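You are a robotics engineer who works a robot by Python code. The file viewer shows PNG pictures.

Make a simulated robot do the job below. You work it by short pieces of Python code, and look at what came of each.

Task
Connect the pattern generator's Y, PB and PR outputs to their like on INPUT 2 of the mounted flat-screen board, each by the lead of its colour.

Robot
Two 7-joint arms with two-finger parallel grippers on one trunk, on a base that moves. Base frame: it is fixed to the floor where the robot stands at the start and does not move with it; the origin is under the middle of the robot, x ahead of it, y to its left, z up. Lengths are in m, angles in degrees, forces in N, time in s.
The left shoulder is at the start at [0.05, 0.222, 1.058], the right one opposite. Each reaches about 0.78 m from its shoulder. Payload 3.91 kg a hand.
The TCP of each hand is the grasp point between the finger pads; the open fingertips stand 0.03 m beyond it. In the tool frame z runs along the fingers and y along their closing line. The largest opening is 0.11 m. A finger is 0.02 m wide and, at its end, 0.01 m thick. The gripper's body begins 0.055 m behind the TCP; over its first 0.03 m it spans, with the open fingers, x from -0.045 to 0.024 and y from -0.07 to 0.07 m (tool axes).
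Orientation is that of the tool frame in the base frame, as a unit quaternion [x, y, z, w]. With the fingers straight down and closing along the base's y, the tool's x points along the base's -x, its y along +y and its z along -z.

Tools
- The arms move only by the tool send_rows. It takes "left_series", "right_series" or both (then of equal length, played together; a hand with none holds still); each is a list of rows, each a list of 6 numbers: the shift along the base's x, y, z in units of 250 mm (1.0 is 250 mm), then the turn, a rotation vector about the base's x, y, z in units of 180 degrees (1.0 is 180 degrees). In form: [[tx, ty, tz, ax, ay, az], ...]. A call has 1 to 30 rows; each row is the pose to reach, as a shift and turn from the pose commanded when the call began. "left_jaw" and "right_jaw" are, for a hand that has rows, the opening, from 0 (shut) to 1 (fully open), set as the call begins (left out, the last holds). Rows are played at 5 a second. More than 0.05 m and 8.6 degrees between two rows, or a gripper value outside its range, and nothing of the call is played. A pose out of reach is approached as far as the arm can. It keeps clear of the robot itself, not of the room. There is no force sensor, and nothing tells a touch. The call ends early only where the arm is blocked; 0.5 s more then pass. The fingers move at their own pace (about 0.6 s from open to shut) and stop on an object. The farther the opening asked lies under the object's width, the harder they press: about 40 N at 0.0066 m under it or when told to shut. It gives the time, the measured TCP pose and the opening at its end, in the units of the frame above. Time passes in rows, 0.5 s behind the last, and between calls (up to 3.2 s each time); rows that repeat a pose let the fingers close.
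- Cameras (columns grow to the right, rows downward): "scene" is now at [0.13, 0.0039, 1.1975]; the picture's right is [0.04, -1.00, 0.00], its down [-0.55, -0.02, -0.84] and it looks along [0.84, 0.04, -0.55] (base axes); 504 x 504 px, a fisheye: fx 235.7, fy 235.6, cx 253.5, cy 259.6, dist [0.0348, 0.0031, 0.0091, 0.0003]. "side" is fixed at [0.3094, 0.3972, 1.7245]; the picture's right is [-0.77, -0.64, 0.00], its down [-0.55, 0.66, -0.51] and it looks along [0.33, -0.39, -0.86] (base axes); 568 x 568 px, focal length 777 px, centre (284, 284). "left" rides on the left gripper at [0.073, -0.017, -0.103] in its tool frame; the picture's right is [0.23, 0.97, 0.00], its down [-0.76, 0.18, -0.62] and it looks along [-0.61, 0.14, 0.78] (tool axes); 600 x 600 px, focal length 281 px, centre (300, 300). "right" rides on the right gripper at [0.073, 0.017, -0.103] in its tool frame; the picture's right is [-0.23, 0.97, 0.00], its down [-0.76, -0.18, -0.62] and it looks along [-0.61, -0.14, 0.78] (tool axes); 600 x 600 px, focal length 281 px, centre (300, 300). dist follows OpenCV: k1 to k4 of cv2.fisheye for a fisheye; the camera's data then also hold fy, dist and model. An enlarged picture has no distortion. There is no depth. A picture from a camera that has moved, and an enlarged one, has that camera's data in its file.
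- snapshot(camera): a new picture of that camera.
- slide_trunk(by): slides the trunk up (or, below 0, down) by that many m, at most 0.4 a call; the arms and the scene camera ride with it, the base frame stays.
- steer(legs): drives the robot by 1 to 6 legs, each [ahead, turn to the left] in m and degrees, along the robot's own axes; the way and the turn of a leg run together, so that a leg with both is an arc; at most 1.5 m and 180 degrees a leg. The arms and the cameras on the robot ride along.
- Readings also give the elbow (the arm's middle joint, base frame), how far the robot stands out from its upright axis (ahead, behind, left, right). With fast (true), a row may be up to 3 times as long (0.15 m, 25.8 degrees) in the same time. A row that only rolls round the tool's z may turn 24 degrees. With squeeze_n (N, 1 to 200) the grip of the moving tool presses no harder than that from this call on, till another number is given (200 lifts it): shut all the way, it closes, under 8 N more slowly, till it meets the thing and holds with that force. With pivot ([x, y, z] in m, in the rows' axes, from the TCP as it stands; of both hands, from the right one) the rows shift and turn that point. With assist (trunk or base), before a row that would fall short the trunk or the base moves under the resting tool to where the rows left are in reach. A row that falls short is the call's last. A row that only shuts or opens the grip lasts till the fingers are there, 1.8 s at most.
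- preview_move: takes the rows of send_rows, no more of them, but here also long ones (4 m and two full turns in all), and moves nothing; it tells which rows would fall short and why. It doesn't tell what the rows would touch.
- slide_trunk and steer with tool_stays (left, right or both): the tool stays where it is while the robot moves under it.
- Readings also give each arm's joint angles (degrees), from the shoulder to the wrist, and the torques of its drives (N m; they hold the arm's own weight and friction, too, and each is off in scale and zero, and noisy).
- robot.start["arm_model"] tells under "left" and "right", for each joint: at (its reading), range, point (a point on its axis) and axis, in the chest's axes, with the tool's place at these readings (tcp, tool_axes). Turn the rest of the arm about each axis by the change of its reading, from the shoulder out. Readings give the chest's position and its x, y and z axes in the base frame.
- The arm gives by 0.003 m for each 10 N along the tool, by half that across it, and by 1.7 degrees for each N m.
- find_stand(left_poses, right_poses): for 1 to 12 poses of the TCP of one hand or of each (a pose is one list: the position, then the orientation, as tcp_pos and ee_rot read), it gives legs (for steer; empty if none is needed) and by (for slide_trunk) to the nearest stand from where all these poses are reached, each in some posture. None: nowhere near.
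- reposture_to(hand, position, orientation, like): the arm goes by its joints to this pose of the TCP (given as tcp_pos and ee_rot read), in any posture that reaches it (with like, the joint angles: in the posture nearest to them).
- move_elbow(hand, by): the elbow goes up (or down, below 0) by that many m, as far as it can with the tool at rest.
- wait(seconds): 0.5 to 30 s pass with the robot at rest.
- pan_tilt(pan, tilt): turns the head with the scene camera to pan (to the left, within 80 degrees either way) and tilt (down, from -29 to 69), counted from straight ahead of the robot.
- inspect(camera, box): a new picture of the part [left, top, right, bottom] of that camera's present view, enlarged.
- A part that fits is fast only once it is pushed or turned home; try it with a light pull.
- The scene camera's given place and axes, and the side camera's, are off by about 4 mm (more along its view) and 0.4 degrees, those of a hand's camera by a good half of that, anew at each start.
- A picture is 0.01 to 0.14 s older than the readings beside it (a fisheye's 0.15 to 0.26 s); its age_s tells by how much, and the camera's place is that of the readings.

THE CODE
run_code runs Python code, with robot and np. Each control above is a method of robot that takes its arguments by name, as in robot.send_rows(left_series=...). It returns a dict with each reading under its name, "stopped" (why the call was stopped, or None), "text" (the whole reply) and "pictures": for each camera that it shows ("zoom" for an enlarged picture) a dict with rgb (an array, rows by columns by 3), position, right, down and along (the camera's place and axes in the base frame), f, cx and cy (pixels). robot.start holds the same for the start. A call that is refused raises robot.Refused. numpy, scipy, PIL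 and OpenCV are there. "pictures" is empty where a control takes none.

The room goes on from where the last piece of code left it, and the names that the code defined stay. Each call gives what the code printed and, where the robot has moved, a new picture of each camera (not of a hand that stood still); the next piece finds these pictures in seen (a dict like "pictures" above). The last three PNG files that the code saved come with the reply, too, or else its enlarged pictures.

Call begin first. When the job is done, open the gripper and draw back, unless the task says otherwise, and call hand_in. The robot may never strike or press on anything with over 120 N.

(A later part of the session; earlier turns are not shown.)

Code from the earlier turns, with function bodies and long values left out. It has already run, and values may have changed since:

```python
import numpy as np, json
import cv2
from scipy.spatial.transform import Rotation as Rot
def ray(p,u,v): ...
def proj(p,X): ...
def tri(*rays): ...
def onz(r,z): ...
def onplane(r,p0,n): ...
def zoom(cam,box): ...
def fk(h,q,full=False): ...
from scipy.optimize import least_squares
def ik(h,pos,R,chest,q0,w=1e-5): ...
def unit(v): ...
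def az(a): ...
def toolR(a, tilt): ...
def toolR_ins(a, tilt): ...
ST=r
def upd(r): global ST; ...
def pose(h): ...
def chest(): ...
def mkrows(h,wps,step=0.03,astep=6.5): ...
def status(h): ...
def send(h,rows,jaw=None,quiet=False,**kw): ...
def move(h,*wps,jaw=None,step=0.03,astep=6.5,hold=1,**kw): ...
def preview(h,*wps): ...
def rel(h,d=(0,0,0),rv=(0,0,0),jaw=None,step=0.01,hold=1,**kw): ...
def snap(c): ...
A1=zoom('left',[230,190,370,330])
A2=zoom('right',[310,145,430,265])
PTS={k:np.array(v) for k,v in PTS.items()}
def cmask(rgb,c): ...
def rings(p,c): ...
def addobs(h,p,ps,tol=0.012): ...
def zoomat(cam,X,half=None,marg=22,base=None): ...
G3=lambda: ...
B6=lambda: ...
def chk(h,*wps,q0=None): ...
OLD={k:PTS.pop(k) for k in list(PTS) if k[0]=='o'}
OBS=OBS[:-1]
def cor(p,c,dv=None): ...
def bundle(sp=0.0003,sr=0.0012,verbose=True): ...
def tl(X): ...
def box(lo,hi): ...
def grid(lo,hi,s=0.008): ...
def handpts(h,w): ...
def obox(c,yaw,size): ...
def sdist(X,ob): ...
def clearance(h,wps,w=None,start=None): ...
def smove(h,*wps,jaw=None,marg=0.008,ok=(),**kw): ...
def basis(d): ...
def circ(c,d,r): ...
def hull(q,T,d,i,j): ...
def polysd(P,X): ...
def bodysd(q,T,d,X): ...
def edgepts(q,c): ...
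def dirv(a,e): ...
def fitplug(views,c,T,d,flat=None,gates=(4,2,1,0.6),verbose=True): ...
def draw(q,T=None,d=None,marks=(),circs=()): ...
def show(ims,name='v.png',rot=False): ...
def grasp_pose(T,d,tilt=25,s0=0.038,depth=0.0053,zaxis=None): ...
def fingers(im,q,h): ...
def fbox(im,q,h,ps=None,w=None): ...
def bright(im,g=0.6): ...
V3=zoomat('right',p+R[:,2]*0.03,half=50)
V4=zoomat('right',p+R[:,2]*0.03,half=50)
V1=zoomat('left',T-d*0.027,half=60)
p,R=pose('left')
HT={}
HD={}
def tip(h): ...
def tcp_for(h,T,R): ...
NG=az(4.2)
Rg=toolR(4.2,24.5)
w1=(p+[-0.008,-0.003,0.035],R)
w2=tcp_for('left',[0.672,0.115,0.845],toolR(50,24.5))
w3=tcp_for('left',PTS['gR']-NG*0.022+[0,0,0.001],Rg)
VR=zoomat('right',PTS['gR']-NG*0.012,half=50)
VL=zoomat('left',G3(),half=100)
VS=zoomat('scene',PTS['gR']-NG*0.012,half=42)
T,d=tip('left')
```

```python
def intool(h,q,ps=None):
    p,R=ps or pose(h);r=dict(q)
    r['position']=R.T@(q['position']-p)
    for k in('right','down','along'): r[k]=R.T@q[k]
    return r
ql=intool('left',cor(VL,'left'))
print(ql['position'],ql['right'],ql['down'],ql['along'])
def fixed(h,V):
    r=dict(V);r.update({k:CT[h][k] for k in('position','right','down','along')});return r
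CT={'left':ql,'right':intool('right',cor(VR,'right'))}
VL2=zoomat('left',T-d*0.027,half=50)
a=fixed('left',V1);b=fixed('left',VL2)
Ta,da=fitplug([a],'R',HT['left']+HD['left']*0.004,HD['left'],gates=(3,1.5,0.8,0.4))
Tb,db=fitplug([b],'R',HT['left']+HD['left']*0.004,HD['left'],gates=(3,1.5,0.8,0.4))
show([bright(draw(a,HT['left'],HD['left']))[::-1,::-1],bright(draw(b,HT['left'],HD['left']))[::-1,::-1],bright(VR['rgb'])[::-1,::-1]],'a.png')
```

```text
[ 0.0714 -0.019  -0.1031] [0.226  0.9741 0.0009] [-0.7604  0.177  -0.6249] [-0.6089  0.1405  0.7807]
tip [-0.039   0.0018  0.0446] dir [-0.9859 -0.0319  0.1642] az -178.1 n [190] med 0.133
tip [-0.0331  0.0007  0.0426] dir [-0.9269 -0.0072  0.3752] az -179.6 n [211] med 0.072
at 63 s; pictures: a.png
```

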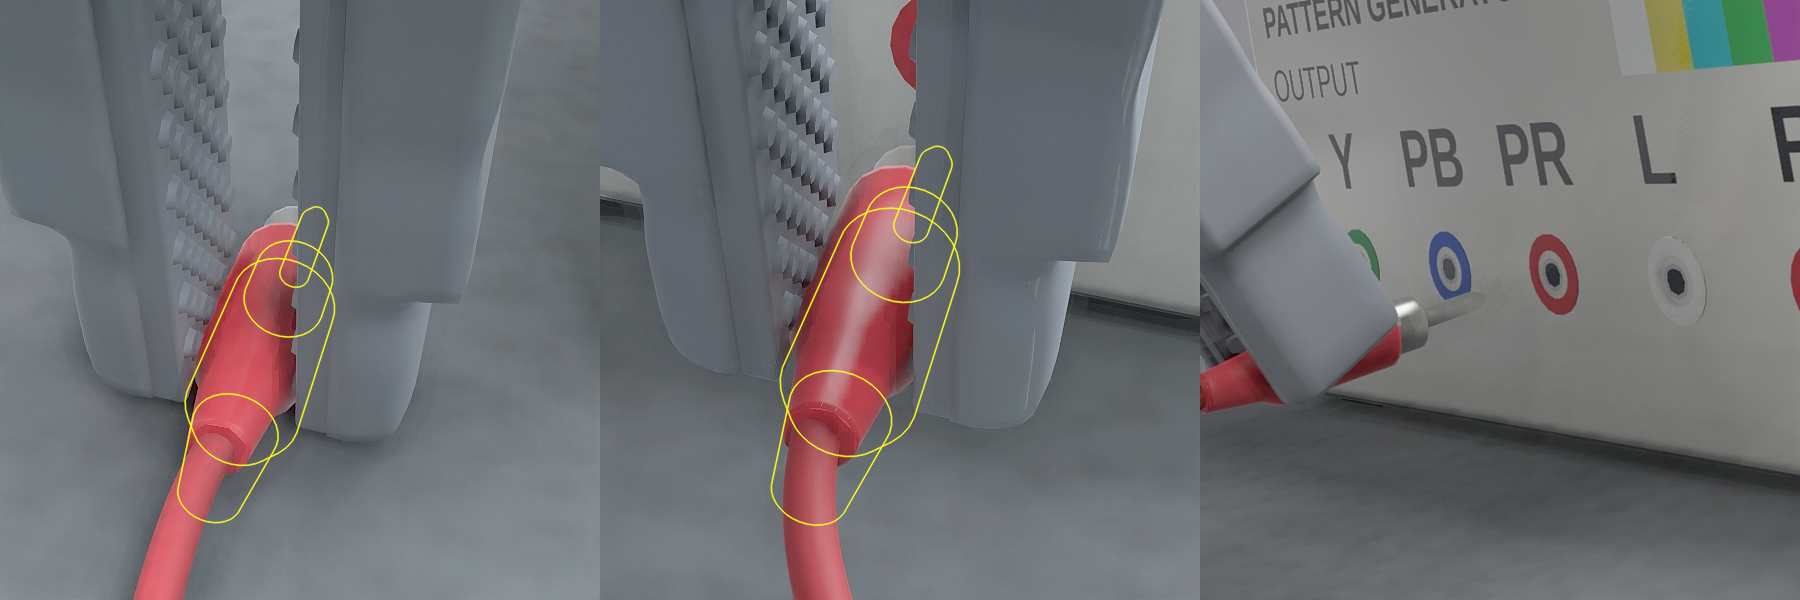

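```python
def alledges(q,c):
    m=cmask(q['rgb'],c).astype(np.uint8)
    cs,_=cv2.findContours(m,cv2.RETR_LIST,cv2.CHAIN_APPROX_NONE)
    cs=[k[:,0] for k in cs if len(k)>12]
    if not cs: return np.zeros((0,2))
    X=np.vstack(cs).astype(float);W=m.shape[0];return X[((X>1)&(X<W-2)).all(1)]+0.5
def backp(q,X,c,n):
    D=np.outer((X[:,0]-q['cx'])/q['f'],q['right'])+np.outer((X[:,1]-q['cy'])/q['f'],q['down'])+q['along']
    return q['position']+D*(((c-q['position'])@n)/(D@n))[:,None]
for V,h,c0,n in [(A1,'left',OLD['oB'],az(5.25)),(A2,'right',PTS['aB'],np.array([0,0,1.]))]:
    q=cor(V,h);Y=backp(q,alledges(q,'B'),c0,n);r=np.linalg.norm(Y-c0,axis=1);Y=Y[r<0.01];c1=Y.mean(0);r=np.linalg.norm(Y-c1,axis=1)*1000
    print(np.median(r[r>5.5]),np.median(r[r<5.5]))
GEN=dict(O=PTS['gR'].copy(),psi=4.3)
def gensock():
    t=az(GEN['psi']+90)
    return [(c,GEN['O']+k*0.036*t) for c,k in(('Y',2),('B',1),('R',0),('R',-2))],az(GEN['psi'])
RO,RI=0.0072,0.0041
def tie(q,socks,n,ro=None,ri=None,rot=False,verbose=True,gates=(2.5,1.2,0.6,0.4)):
    ro=ro or RO;ri=ri or RI
    E={c:alledges(q,c) for c in set(c for c,_ in socks)};x=np.zeros(4);c0=np.mean([s for _,s in socks],0)
    def mk(x):
        r=dict(q);Rz=Rot.from_euler('z',x[3]*10).as_matrix()
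        r['position']=c0+Rz@(q['position']-c0)+x[:3]
        for k in('right','down','along'): r[k]=Rz@q[k]
        return r
    for gi,g in enumerate(gates):
        r=mk(x);sel=[]
        for c,s in socks:
            X=E[c]
            if len(X)==0: continue
            rr=np.linalg.norm(backp(r,X,s,n)-s,axis=1)
            near=np.where(np.abs(rr-ro)<np.abs(rr-ri),ro,ri);ok=np.abs(rr-near)<g/1000
            if ok.sum()>25:
                st=max(1,ok.sum()//120);sel.append((X[ok][::st],s,near[ok][::st]))
        def f(x):
            r=mk(x);return np.concatenate([(np.linalg.norm(backp(r,X,s,n)-s,axis=1)-nr)*1000 for X,s,nr in sel]+[x[:3]*100,[x[3]*(100 if rot else 1e4)]])
        so=least_squares(f,x,x_scale=0.001,loss='soft_l1',f_scale=0.15);x=so.x
    if verbose: print('tie shift mm',(x[:3]*1000).round(2),'rot',np.degrees(x[3]*10).round(2),'rings',len(sel),'med',np.median(np.abs(so.fun)).round(3))
    return mk(x)
socks,n=gensock()
VL=zoomat('left',[s for _,s in socks])
for V,h in[(VL,'left'),(VR,'right'),(OBS[-5][1],OBS[-5][0]),(OBS[-4][1],OBS[-4][0])]:
    tie(cor(V,h),socks,n,rot=True)
ql=tie(cor(VL,'left'),socks,n,rot=True);qr=tie(cor(VR,'right'),socks,n)
p,R=pose('left')
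T,d=fitplug([ql,qr],'R',p+R@Tb,R@db,gates=(2.5,1.5,0.8,0.4))
cs=[(s,n,r) for _,s in socks for r in(RO,RI)]
show([bright(draw(q,T,d,circs=cs))[::-1,::-1] for q in(ql,qr)],'a.png')
def off(T,S,n):
    e=(T-S)*1000;return dict(ahead=round(e@n,2),left=round(e@np.cross([0,0,1],n),2),up=round(e[2],2))
print(off(T,GEN['O'],n))
```

```text
7.444559338568838 4.4739067419924705
7.626189545960653 4.248128763015361
tie shift mm [ 0.82 -0.19 -0.31] rot 0.62 rings 2 med 0.204
tie shift mm [1.   1.41 0.42] rot 0.41 rings 3 med 0.158
tie shift mm [ 2.75  4.35 -1.44] rot 0.21 rings 3 med 0.171
tie shift mm [ 4.32 -1.82 -7.73] rot -0.06 rings 3 med 0.18
tie shift mm [ 0.82 -0.19 -0.31] rot 0.62 rings 2 med 0.204
tie shift mm [-1.04 -2.48  1.12] rot 0.0 rings 4 med 0.177
tip [0.6922 0.146  0.8344] dir [0.9966 0.0823 0.0086] az 4.7 n [150, 220] med 0.08
{'ahead': np.float64(-14.29), 'left': np.float64(-0.85), 'up': np.float64(1.62)}
at 63 s; pictures: a.png
```

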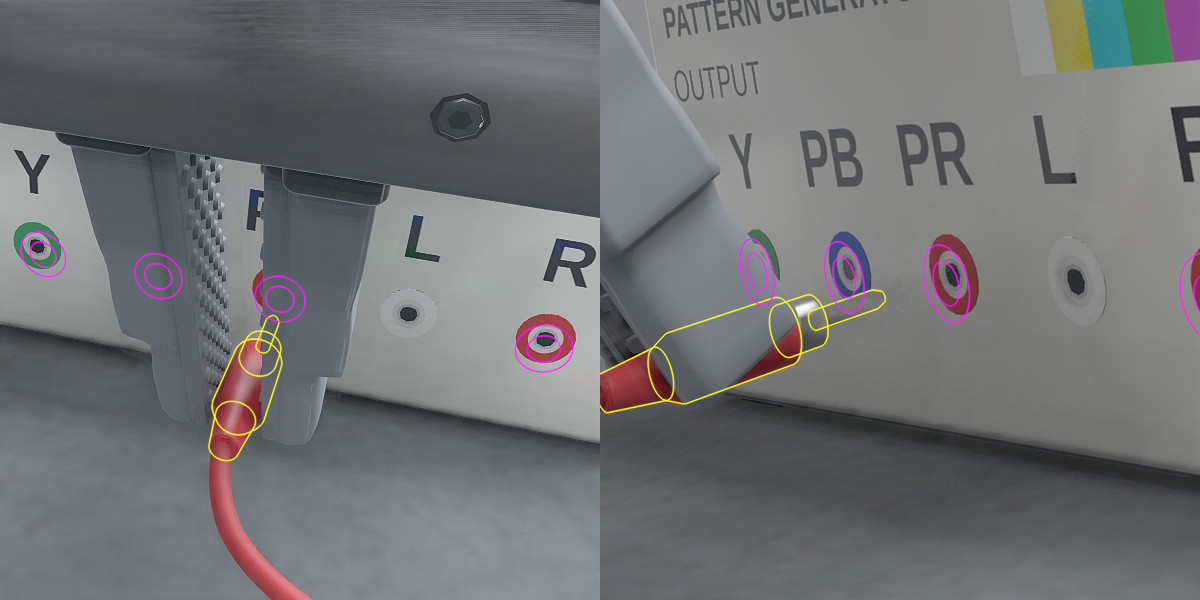

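```python
RO,RI=0.0075,0.0044
_tie=tie
def tie(q,socks,n,**kw):
    A=[];b=[]
    for c in set(c for c,_ in socks):
        for uv,dia in rings(q,c):
            o,dd=ray(q,*uv)
            s=min([s for cc,s in socks if cc==c],key=lambda s:np.linalg.norm(np.cross(s-o,dd)))
            if np.linalg.norm(np.cross(s-o,dd))<0.012:
                M=np.eye(3)-np.outer(dd,dd);A.append(M);b.append(M@(s-o))
    r=dict(q);sh=np.zeros(3)
    if A:
        sh=np.linalg.lstsq(np.vstack(A+[np.eye(3)*0.05]),np.concatenate(b+[np.zeros(3)]),rcond=None)[0];r['position']=q['position']+sh
    kw.setdefault('gates',(1.2,0.7,0.4,0.3))
    r=_tie(r,socks,n,**kw)
    if kw.get('verbose',True): print('   total shift',((r['position']-q['position'])*1000).round(2),'whole rings',len(A))
    return r
for V,h in[(VL,'left'),(VR,'right'),(OBS[-5][1],OBS[-5][0]),(OBS[-4][1],OBS[-4][0])]:
    tie(cor(V,h),socks,n,rot=True)
ql=tie(cor(VL,'left'),socks,n,rot=True);qr=tie(cor(VR,'right'),socks,n)
T,d=fitplug([ql,qr],'R',T+[0,0,-0.002],d,gates=(2.5,1.5,0.8,0.4))
cs=[(s,n,r) for _,s in socks for r in(RO,RI)]
show([bright(draw(q,T,d,circs=cs))[::-1,::-1] for q in(ql,qr)],'a.png')
print(off(T,GEN['O'],n))
```

```text
tie shift mm [ 0.02 -0.06  0.13] rot 0.15 rings 3 med 0.126
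   total shift [ 2.34 -1.14 -3.84] whole rings 2
tie shift mm [ 0.66  0.99 -0.2 ] rot -0.06 rings 4 med 0.093
   total shift [-0.94  1.74 -0.88] whole rings 1
tie shift mm [-0.64 -1.2   0.4 ] rot -0.18 rings 3 med 0.092
   total shift [-0.71  0.14  0.27] whole rings 3
tie shift mm [ 0.32 -0.11 -0.38] rot -0.03 rings 3 med 0.091
   total shift [ 2.81 -1.22 -5.09] whole rings 3
tie shift mm [ 0.02 -0.06  0.13] rot 0.15 rings 3 med 0.126
   total shift [ 2.34 -1.14 -3.84] whole rings 2
tie shift mm [ 0.9   1.42 -0.27] rot -0.0 rings 4 med 0.095
   total shift [-0.4   2.   -0.95] whole rings 1
tip [0.6904 0.1443 0.8336] dir [0.9979 0.0642 0.0128] az 3.7 n [145, 228] med 0.085
{'ahead': np.float64(-16.17), 'left': np.float64(-2.39), 'up': np.float64(0.86)}
at 63 s; pictures: a.png
```

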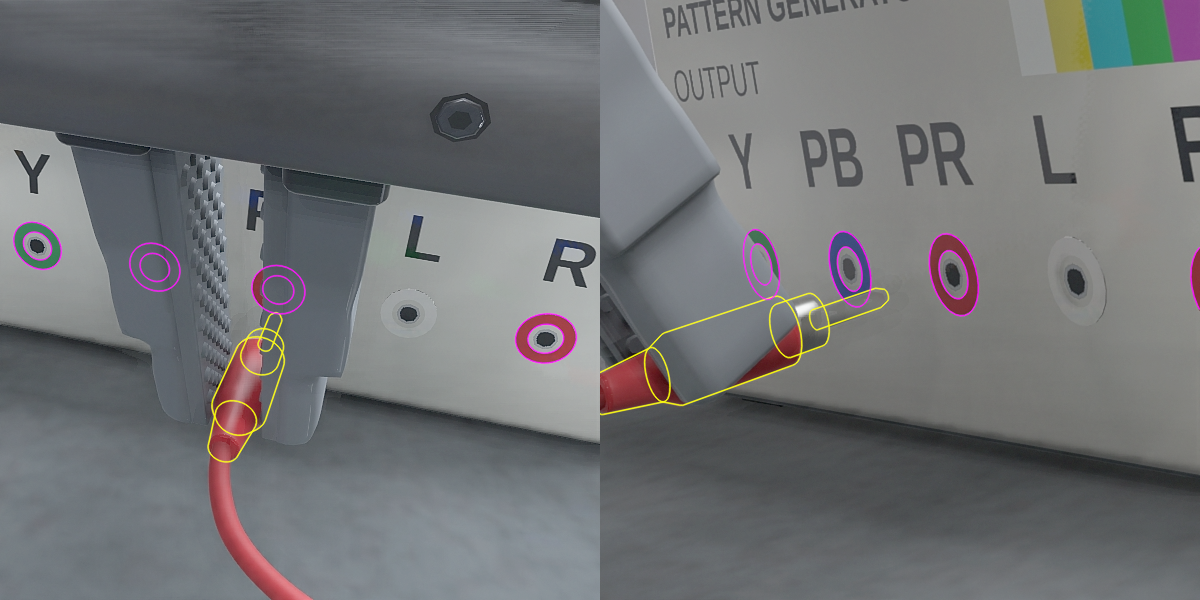

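```python
def fit2(views,c,T,d,perp,gates=(2,1.2,0.7,0.4),extra=(),wperp=300):
    T=np.array(T,float);d=unit(d);E=[edgepts(q,c) for q in views]
    for g in gates:
        a,b=basis(d);sel=[];mm=[]
        for q,X in zip(views,E):
            k=1000*((T-d*0.03-q['position'])@q['along'])/q['f'];mm.append(k)
            Y=X[np.abs(bodysd(q,T,d,X))*k<g]
            Y=Y[np.linalg.norm(Y-proj(q,T-d*0.054),axis=1)*k>4.0]
            sel.append(Y[::max(1,len(Y)//150)])
        def un(x):
            dd=unit(d+a*x[3]*50+b*x[4]*50);return T-d*0.03+x[:3]+dd*0.03,dd
        def f(x):
            TT,dd=un(x);r=[bodysd(q,TT,dd,Y)*k for q,Y,k in zip(views,sel,mm)]
            r.append([dd@perp*wperp/5]*10)
            for i,uv in extra: r+= [(proj(views[i],TT)-uv)*mm[i]]*30
            return np.concatenate(r)
        s=least_squares(f,np.zeros(5),x_scale=0.001,loss='soft_l1',f_scale=0.12)
        T,d=un(s.x)
    print('fit az',round(np.degrees(np.arctan2(d[1],d[0])),2),'el',round(np.degrees(np.arcsin(d[2])),2),'n',[len(Y) for Y in sel],'med',np.median(np.abs(s.fun)).round(3))
    return T,d
def crop(im,q,X,hw=100,sc=3,rot=True):
    u=np.clip(proj(q,X).astype(int),hw,im.shape[0]-hw);c=im[u[1]-hw:u[1]+hw,u[0]-hw:u[0]+hw].astype(float)
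    lo,hi=np.percentile(c,1),np.percentile(c,99);c=np.clip((c-lo)/(hi-lo),0,1)**0.8*255
    c=cv2.resize(c.astype(np.uint8),None,fx=sc,fy=sc,interpolation=cv2.INTER_CUBIC)
    return c[::-1,::-1] if rot else c
def meas_gen(c,Tg,dg,gates=(2,1.2,0.7,0.4)):
    global ql,qr
    socks,n=gensock();Sx=[s for cc,s in socks if cc==c][0]
    use=[(cc,s) for i,(cc,s) in enumerate(socks) if i not in DONE]
    VL=zoomat('left',[s for _,s in socks]+[Tg-dg*0.055]);VR=zoomat('right',Sx-n*0.014,half=50)
    ql=tie(cor(VL,'left'),use,n,rot=True,verbose=False);qr=tie(cor(VR,'right'),use,n,verbose=False)
    p,R=pose('left');yy=np.stack([ql['right'],ql['down'],ql['along']],1)@np.stack([CT['left'][k] for k in('right','down','along')],1).T@[0,1,0]
    T,d=fit2([ql,qr],c,Tg,dg,yy,gates)
    print(off(T,Sx,n))
    cs=[(s,n,r) for _,s in socks for r in(RO,)]
    show([bright(draw(ql,T,d,circs=cs))[::-1,::-1],bright(draw(qr,T,d,circs=cs))[::-1,::-1],crop(qr['rgb'],qr,Sx-n*0.006)],'a.png')
    return T,d
DONE=[]
dl=GEN['O']-n*0.004-T
rel('left',dl,step=0.005,hold=2)
T,d=meas_gen('R',T+dl,d)
```

```text
left t 64.1 pos [0.6566 0.145  0.8613] z [ 0.412  0.026 -0.911] y [-0.071  0.997 -0.003] grip 0.0101 
   q [95.9, 56.0, -120.7, 114.0, 55.8, -56.6, 76.8] elbow [0.4293, 0.3549, 1.1594] tq [9.99, -0.67, 5.84, 0.17, -0.44, -0.01, 0.12] stopped None
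fit az 4.19 el 0.62 n [140, 219] med 0.081
{'ahead': np.float64(-5.05), 'left': np.float64(0.93), 'up': np.float64(0.64)}
at 64 s; pictures: scene, left, side, a.png
```

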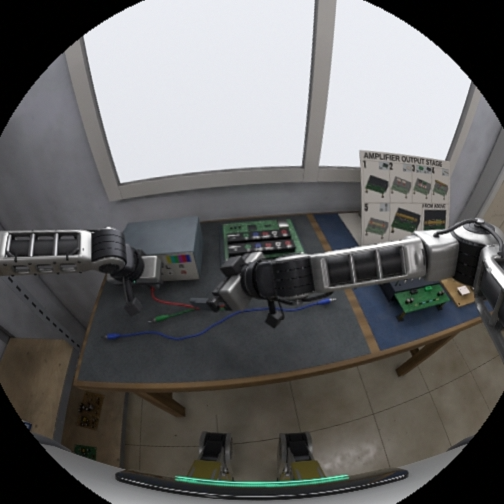

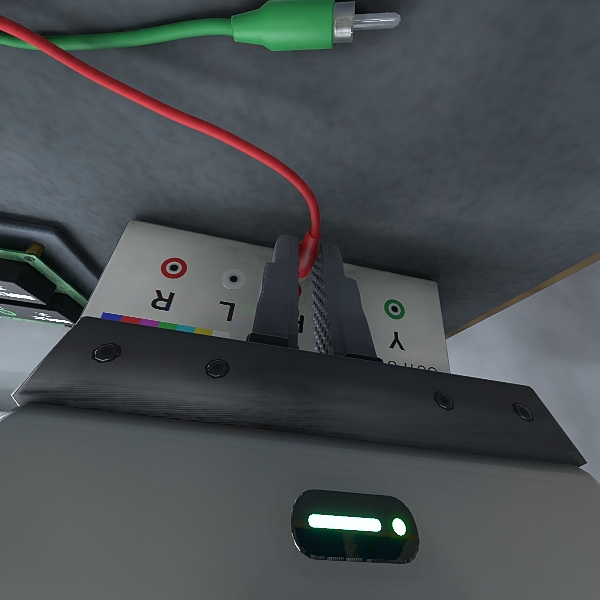

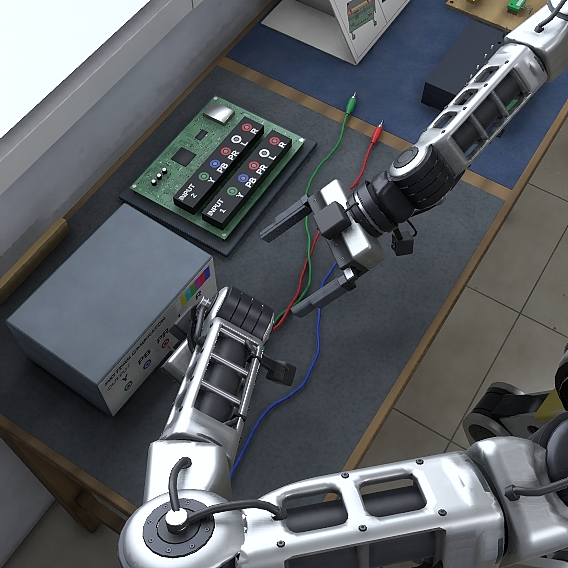

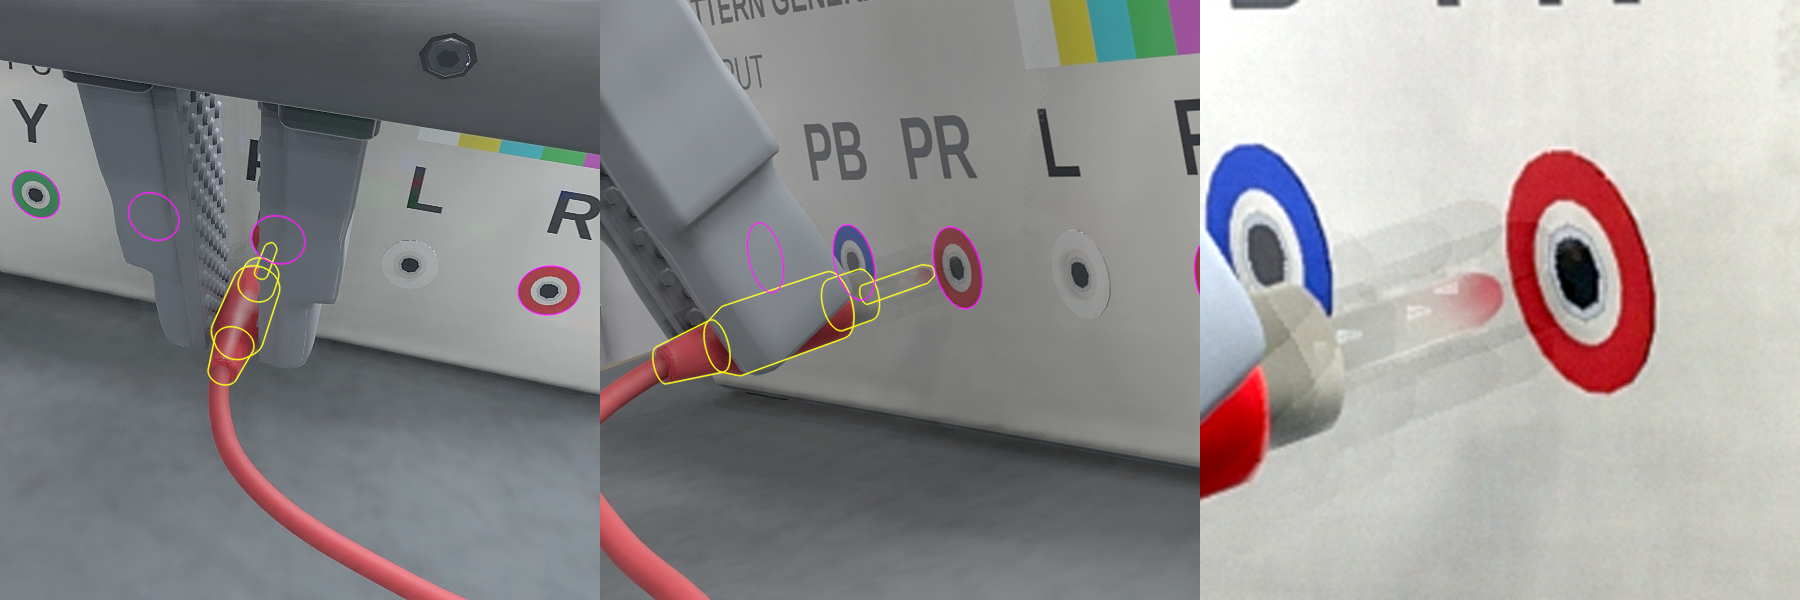

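```python
dl=GEN['O']-n*0.0015-T
rel('left',dl,step=0.005,hold=2)
T,d=meas_gen('R',T+dl,d)
```

```text
left t 64.8 pos [0.6593 0.1447 0.8598] z [ 0.412  0.028 -0.911] y [-0.071  0.997 -0.001] grip 0.0101 
   q [95.6, 55.3, -120.5, 113.0, 56.1, -56.3, 76.6] elbow [0.4335, 0.3503, 1.1583] tq [9.81, -0.34, 6.09, 0.11, -0.35, 0.04, 0.06] stopped None
fit az 4.25 el 0.57 n [139, 213] med 0.081
{'ahead': np.float64(-1.33), 'left': np.float64(-0.59), 'up': np.float64(-0.52)}
at 65 s; pictures: scene, left, side, a.png
```

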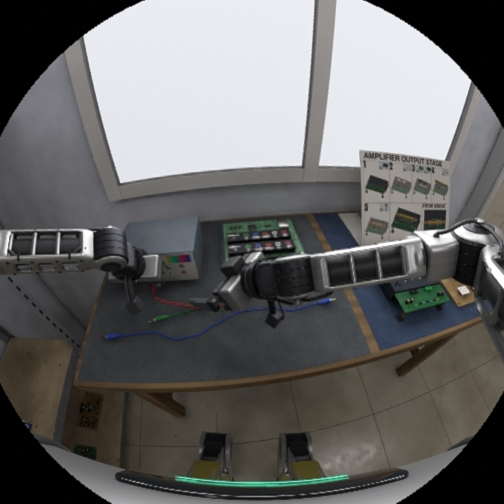

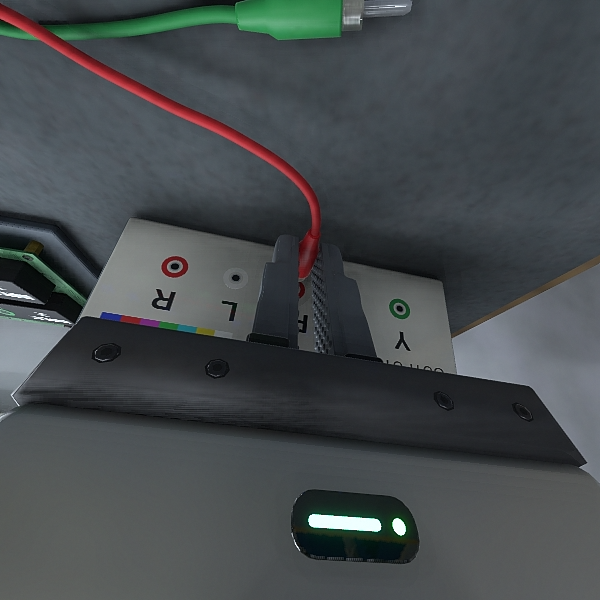

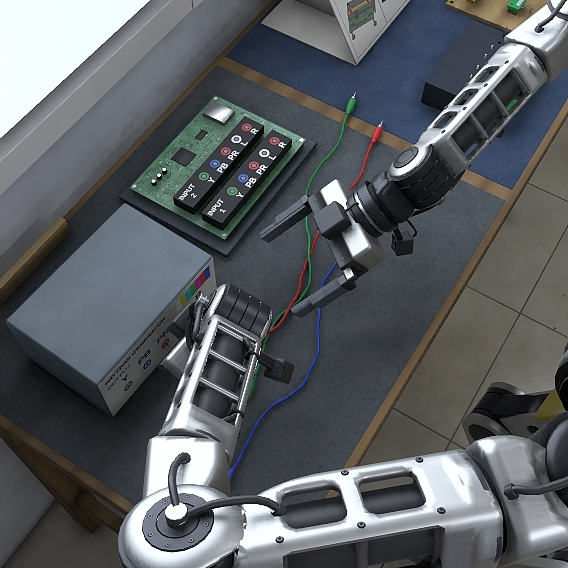

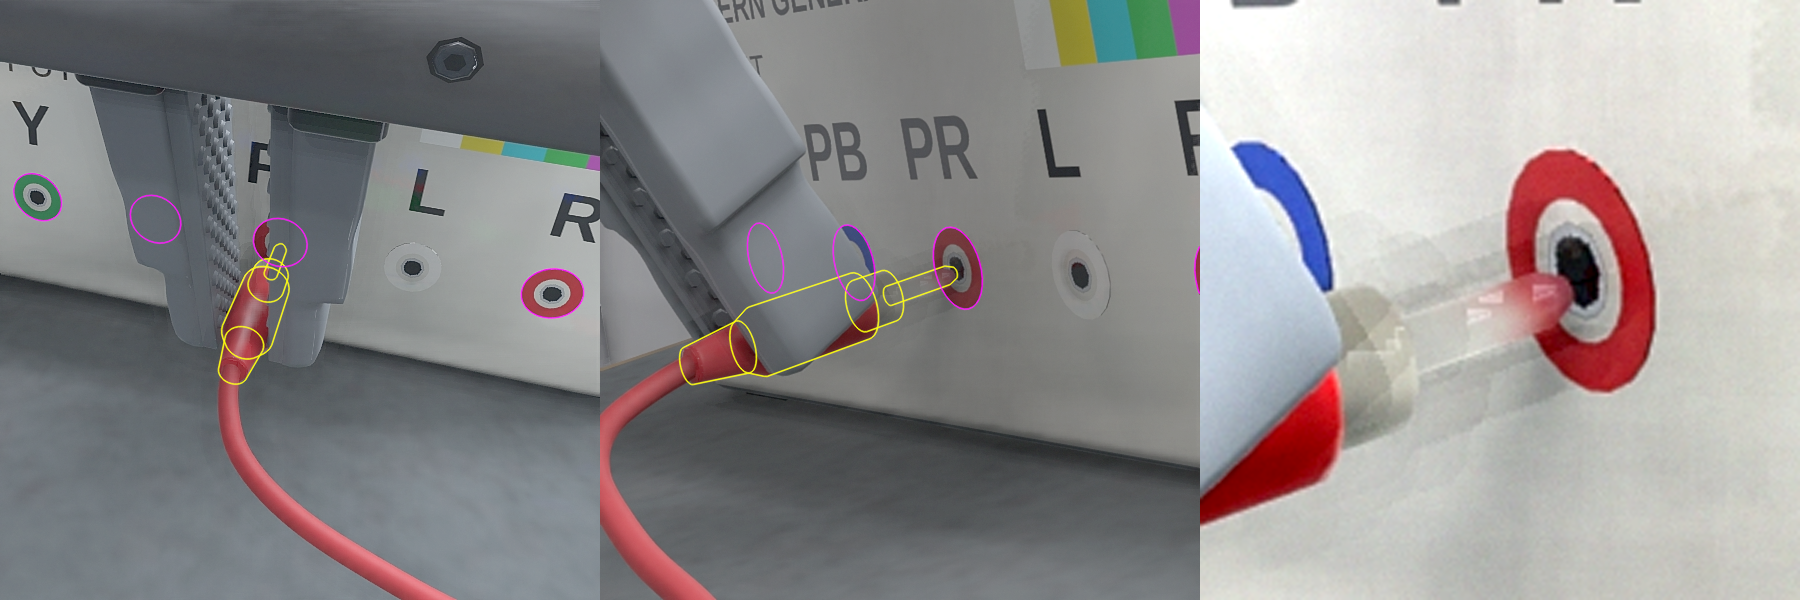

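```python
tl_=np.cross([0,0,1],n);UP=np.array([0,0,1.])
c0=tl_*0.0004+UP*0.0004
rows=[list(c0/0.25)+[0,0,0]]*2+[list((c0+n*s)/0.25)+[0,0,0] for s in(0.001,0.002,0.003,0.0045,0.0045)]
send('left',[[float(x) for x in r] for r in rows])
T,d=meas_gen('R',T+c0+n*0.0045,d)
```

```text
left t 66.3 pos [0.6637 0.1462 0.8603] z [ 0.412  0.026 -0.911] y [-0.071  0.997 -0.003] grip 0.0101 
   q [95.6, 55.1, -120.3, 112.2, 56.8, -56.1, 75.8] elbow [0.4338, 0.3529, 1.1561] tq [10.0, -0.89, 5.87, -0.39, -0.45, -0.13, 0.07] stopped None
fit az 3.93 el 0.77 n [139, 208] med 0.087
{'ahead': np.float64(2.53), 'left': np.float64(-0.12), 'up': np.float64(0.29)}
at 66 s; pictures: scene, left, side, a.png
```

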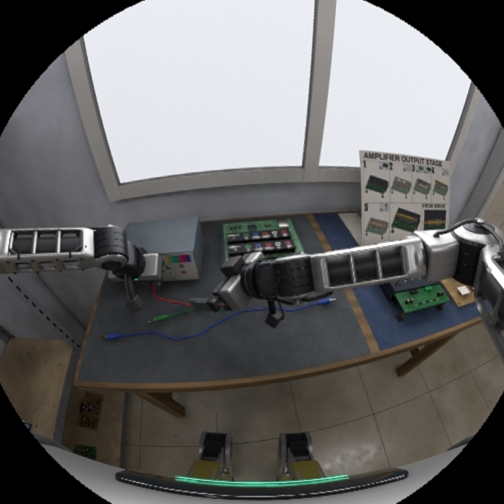

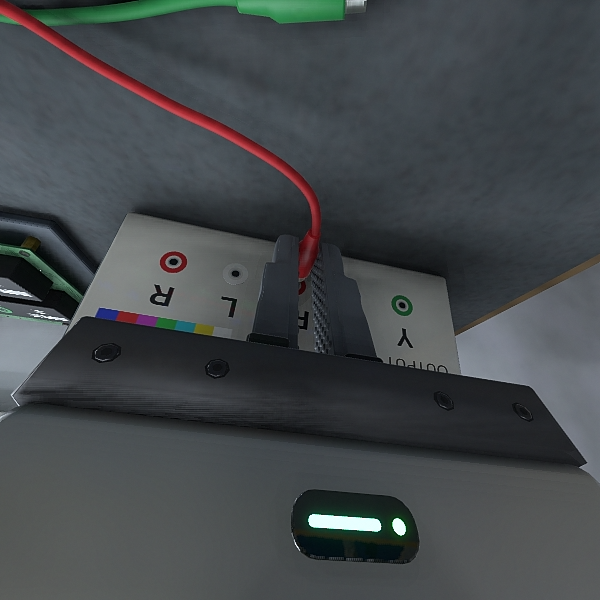

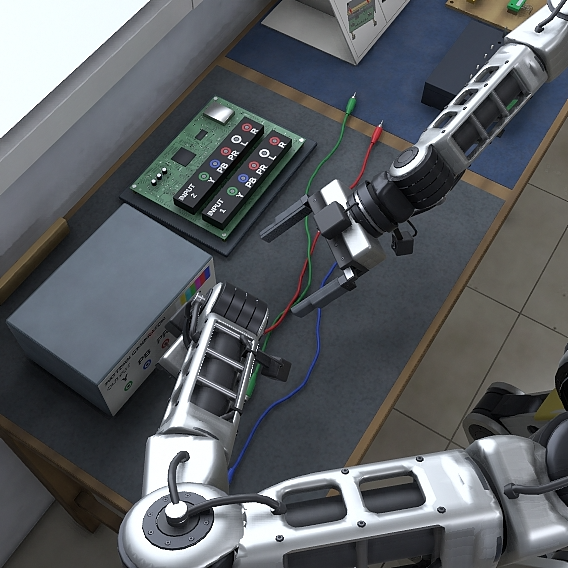

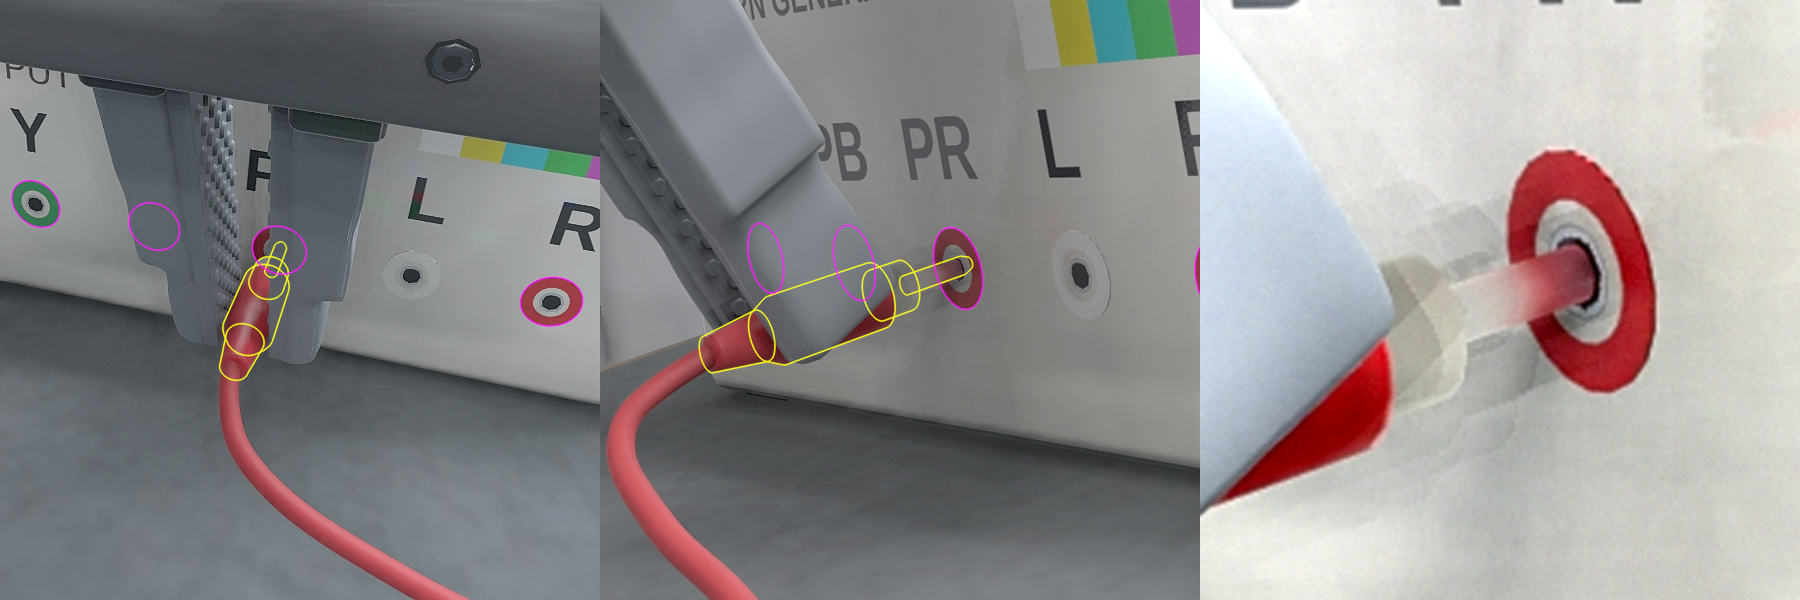

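```python
rel('left',n*0.012-UP*0.0002,step=0.0015,hold=2)
T,d=meas_gen('R',T+n*0.0105,d,gates=(3,2,1.2,0.7,0.4))
print([ (c,[u.round(1) for u,_ in rings(qr,c)]) for c in 'R'])
```

```text
left t 68.6 pos [0.6705 0.146  0.8583] z [ 0.401  0.026 -0.916] y [-0.071  0.997 -0.003] grip 0.0092 
   q [95.4, 54.1, -119.8, 109.8, 59.0, -55.6, 73.7] elbow [0.4355, 0.3483, 1.1566] tq [13.29, -1.02, 7.52, -3.05, -1.6, 0.3, 0.01] stopped None
fit az 4.12 el 4.63 n [68, 123] med 0.134
{'ahead': np.float64(14.84), 'left': np.float64(-0.06), 'up': np.float64(1.87)}
[('R', [])]
at 69 s; pictures: scene, left, side, a.png
```

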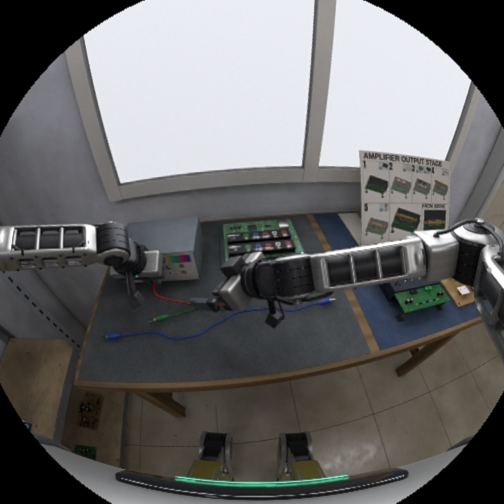

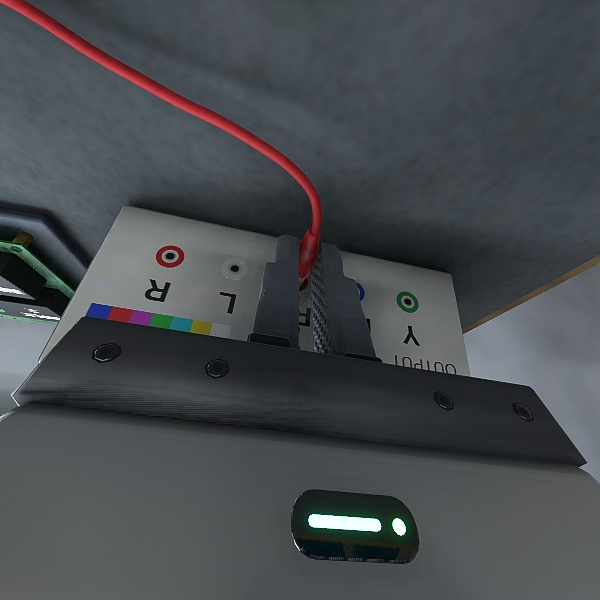

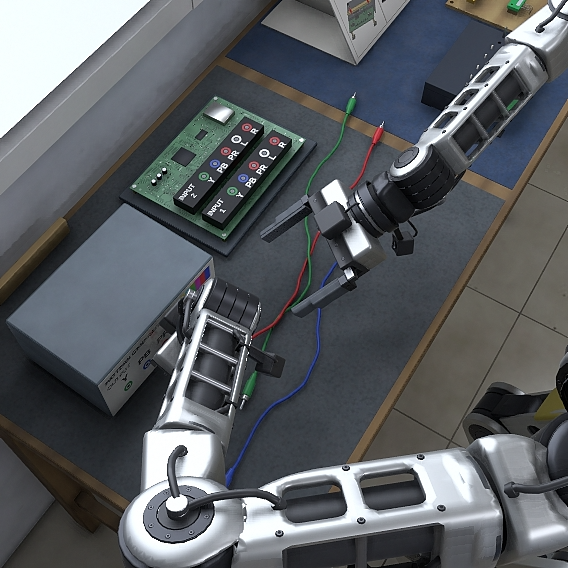

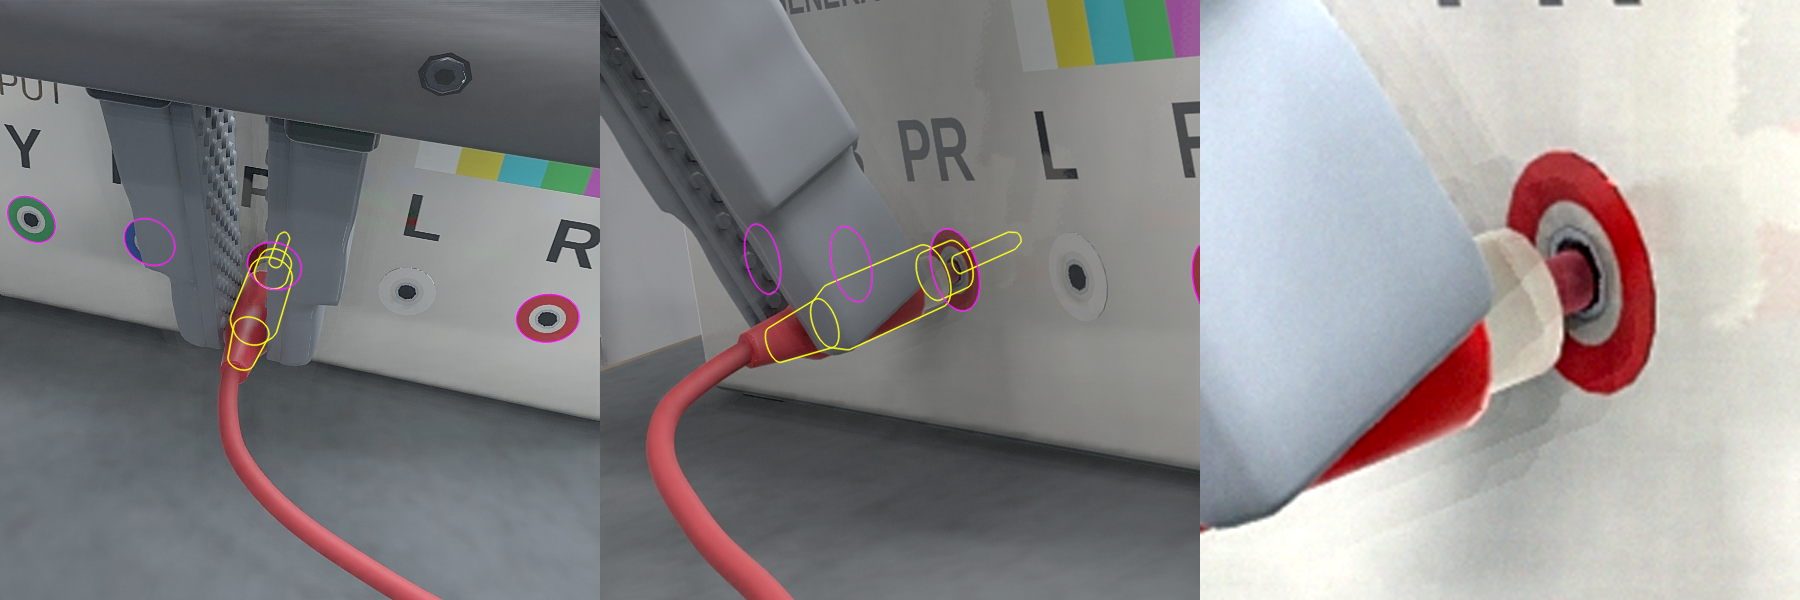

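```python
def jac(h):
    q=np.array(ST[h+'_joint angles'],float);cp,cR=chest();p0,R0=fk(h,q);J=np.zeros((6,7))
    for i in range(7):
        qq=q.copy();qq[i]+=0.01;p1,R1=fk(h,qq)
        J[:3,i]=cR@(p1-p0)/np.radians(0.01);J[3:,i]=cR@Rot.from_matrix(R1@R0.T).as_rotvec()/np.radians(0.01)
    return J
def force(h,tq0,at=(0,0,0.027)):
    J=jac(h);p,R=pose(h);r=R@np.array(at)
    Jp=J[:3]+np.cross(J[3:].T,r).T;w=1/np.array([0.35,0.4,0.25,0.25,0.07,0.07,0.05])
    dt=np.array(ST[h+'_joint torques'])-tq0
    return np.linalg.lstsq(Jp.T*w[:,None],dt*w,rcond=None)[0].round(1)
TQ0=np.array([9.95,-0.65,5.9,-0.05,-0.41,-0.03,0.08])
print('force on the world',force('left',TQ0))
p,R=pose('left')
T,d=fit2([ql,qr],'R',GEN['O']+n*0.009,unit(n+UP*0.03),R[:,1],gates=(1.5,1,0.6,0.4));print(off(T,GEN['O'],n))
show([crop(draw(ql,T,d),ql,T-d*0.03,hw=100),crop(draw(qr,T,d),qr,T-d*0.028,hw=150,sc=4)[200:1000],],'a.png')
```

```text
force on the world [7.8 1.2 0.4]
fit az 3.96 el 2.12 n [134, 211] med 0.098
{'ahead': np.float64(9.38), 'left': np.float64(0.06), 'up': np.float64(0.23)}
at 69 s; pictures: a.png
```

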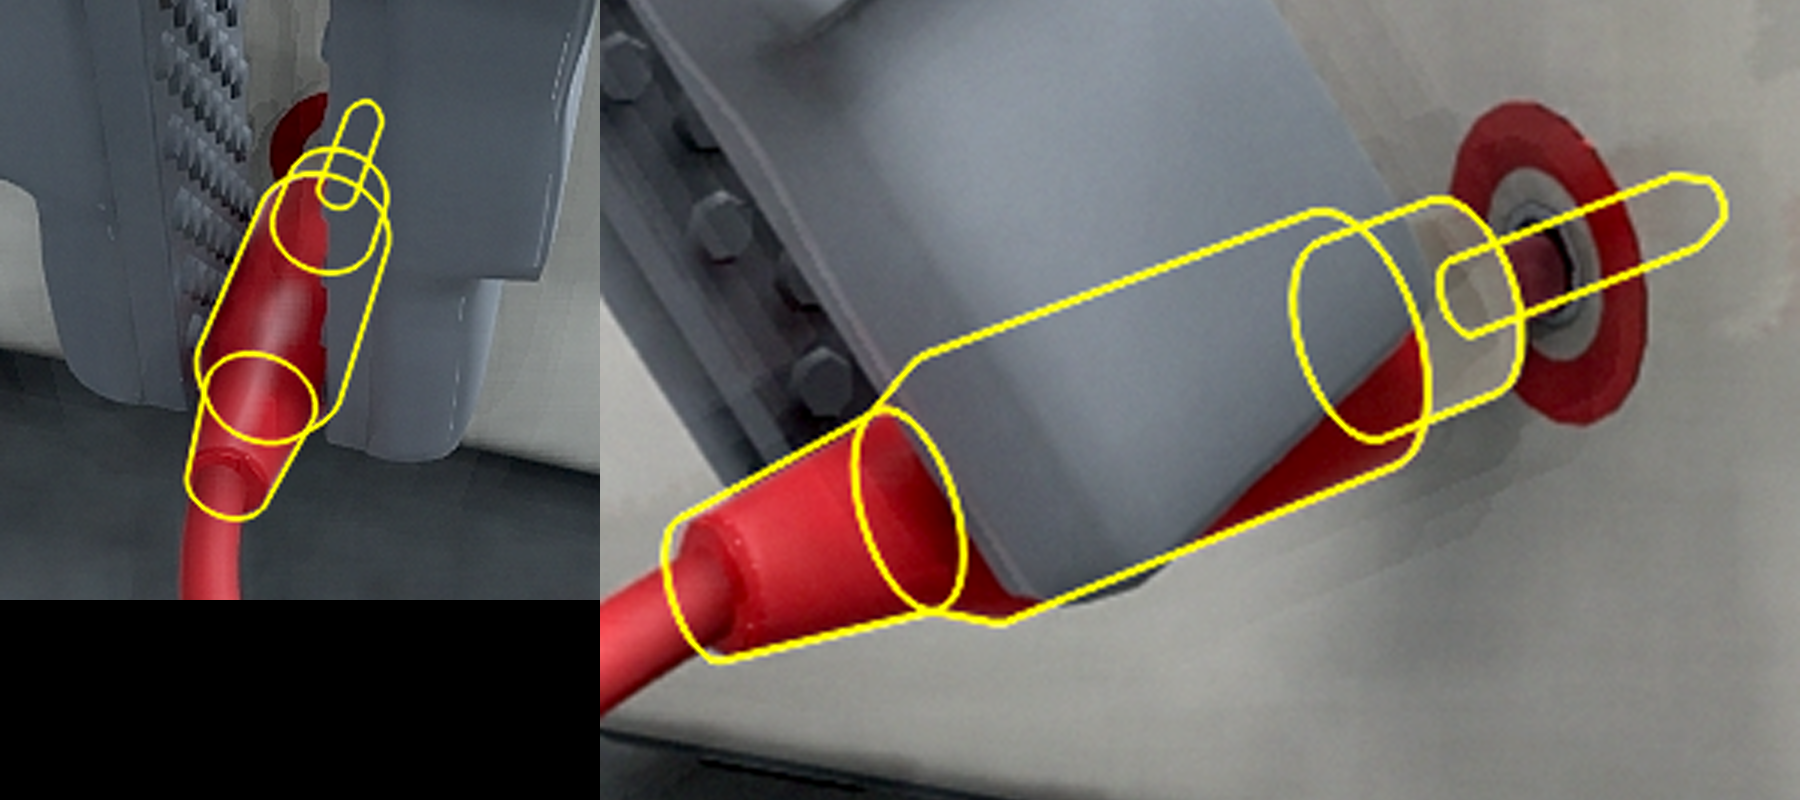

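```python
def depthscan(views,c,Sx,n,lo=0.004,hi=0.018):
    E=[edgepts(q,c) for q in views];best=[]
    for s in np.arange(lo,hi,0.0005):
        sc=0
        for q,X in zip(views,E):
            k=1000*((Sx-q['position'])@q['along'])/q['f']
            X=X[::3];sc+=np.exp(-(bodysd(q,Sx+n*s,n,X)*k/0.4)**2).sum()*k
        best.append((sc,s))
    return max(best)[1]
def look_gen(c):
    global ql,qr
    socks,n=gensock();Sx=[s for cc,s in socks if cc==c][0]
    use=[(cc,s) for i,(cc,s) in enumerate(socks) if i not in DONE]
    VL=zoomat('left',[s for _,s in socks]+[Sx-n*0.05]);VR=zoomat('right',Sx-n*0.014,half=50)
    ql=tie(cor(VL,'left'),use,n,rot=True,verbose=False);qr=tie(cor(VR,'right'),use,n,verbose=False)
    s=depthscan([ql,qr],c,Sx,n)
    T,d=fit2([ql,qr],c,Sx+n*s,n,pose('left')[1][:,1],gates=(1.5,1,0.6,0.4));print(off(T,Sx,n),'force',force('left',TQ0))
    show([crop(draw(ql,T,d),ql,T-d*0.03,hw=100),crop(draw(qr,T,d),qr,T-d*0.028,hw=150,sc=2),crop(qr['rgb'],qr,Sx-n*0.006)],'a.png')
    return T,d
rel('left',n*0.004+UP*0.0005,step=0.001,hold=2)
T,d=look_gen('R')
```

```text
left t 70.1 pos [0.6744 0.1454 0.86  ] z [ 0.399  0.026 -0.917] y [-0.073  0.997 -0.003] grip 0.0092 
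   q [95.3, 53.6, -119.6, 108.7, 60.0, -55.5, 72.8] elbow [0.4372, 0.3473, 1.1566] tq [13.12, -1.08, 7.95, -3.5, -1.98, 0.57, 0.0] stopped None
fit az 4.13 el 2.53 n [139, 205] med 0.079
{'ahead': np.float64(13.17), 'left': np.float64(-0.02), 'up': np.float64(0.52)} force [10.8  0.8 -1.2]
at 70 s; pictures: scene, left, side, a.png
```

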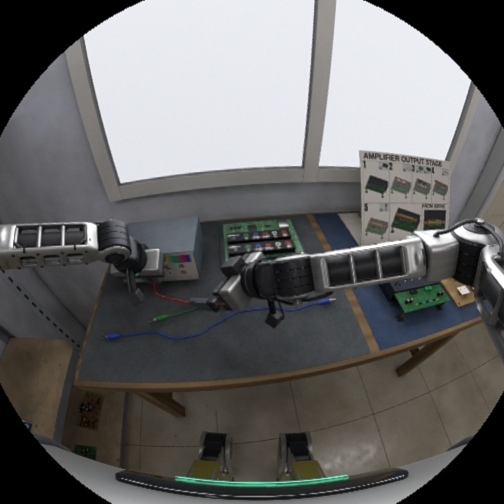

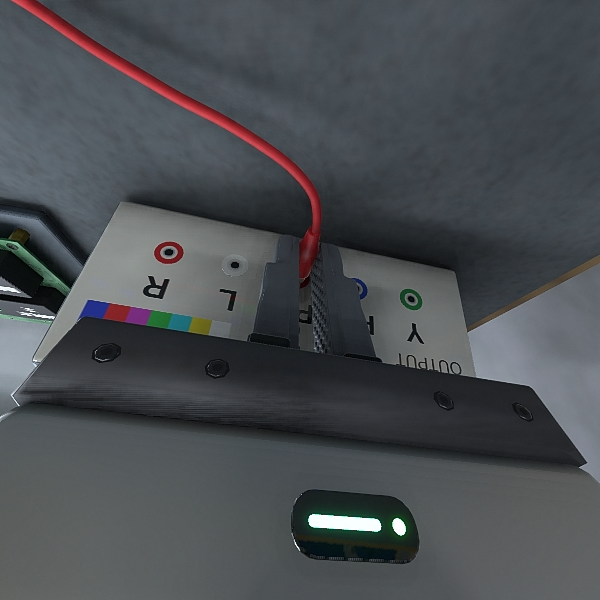

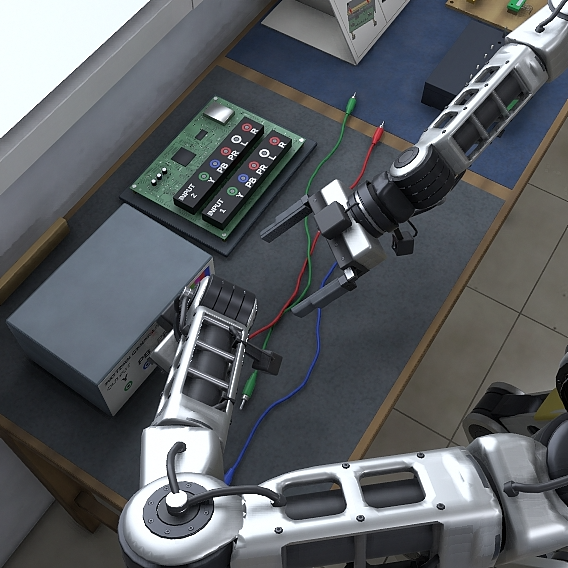

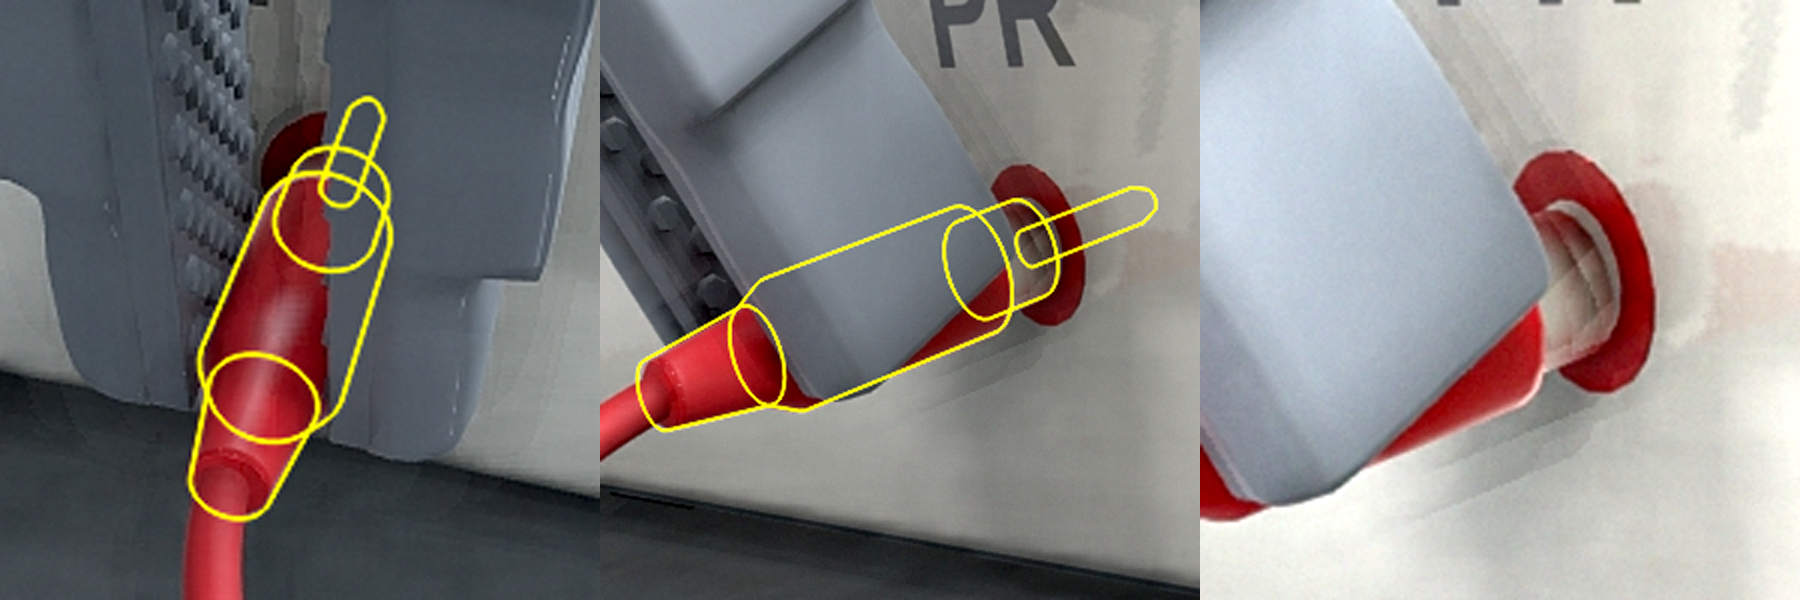

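```python
rel('left',n*0.0035+UP*0.0005,step=0.001,hold=2)
T,d=look_gen('R')
```

```text
left t 71.4 pos [0.6756 0.1448 0.8598] z [ 0.391  0.028 -0.92 ] y [-0.073  0.997 -0.001] grip 0.0091 
   q [95.3, 53.2, -119.4, 108.1, 60.8, -55.6, 72.3] elbow [0.4395, 0.3476, 1.1564] tq [14.87, -1.39, 10.07, -4.67, -2.69, 1.09, -0.05] stopped None
fit az 4.15 el 2.24 n [135, 203] med 0.073
{'ahead': np.float64(14.04), 'left': np.float64(-0.08), 'up': np.float64(0.48)} force [15.2  0.1  0.5]
at 71 s; pictures: scene, side, a.png
```

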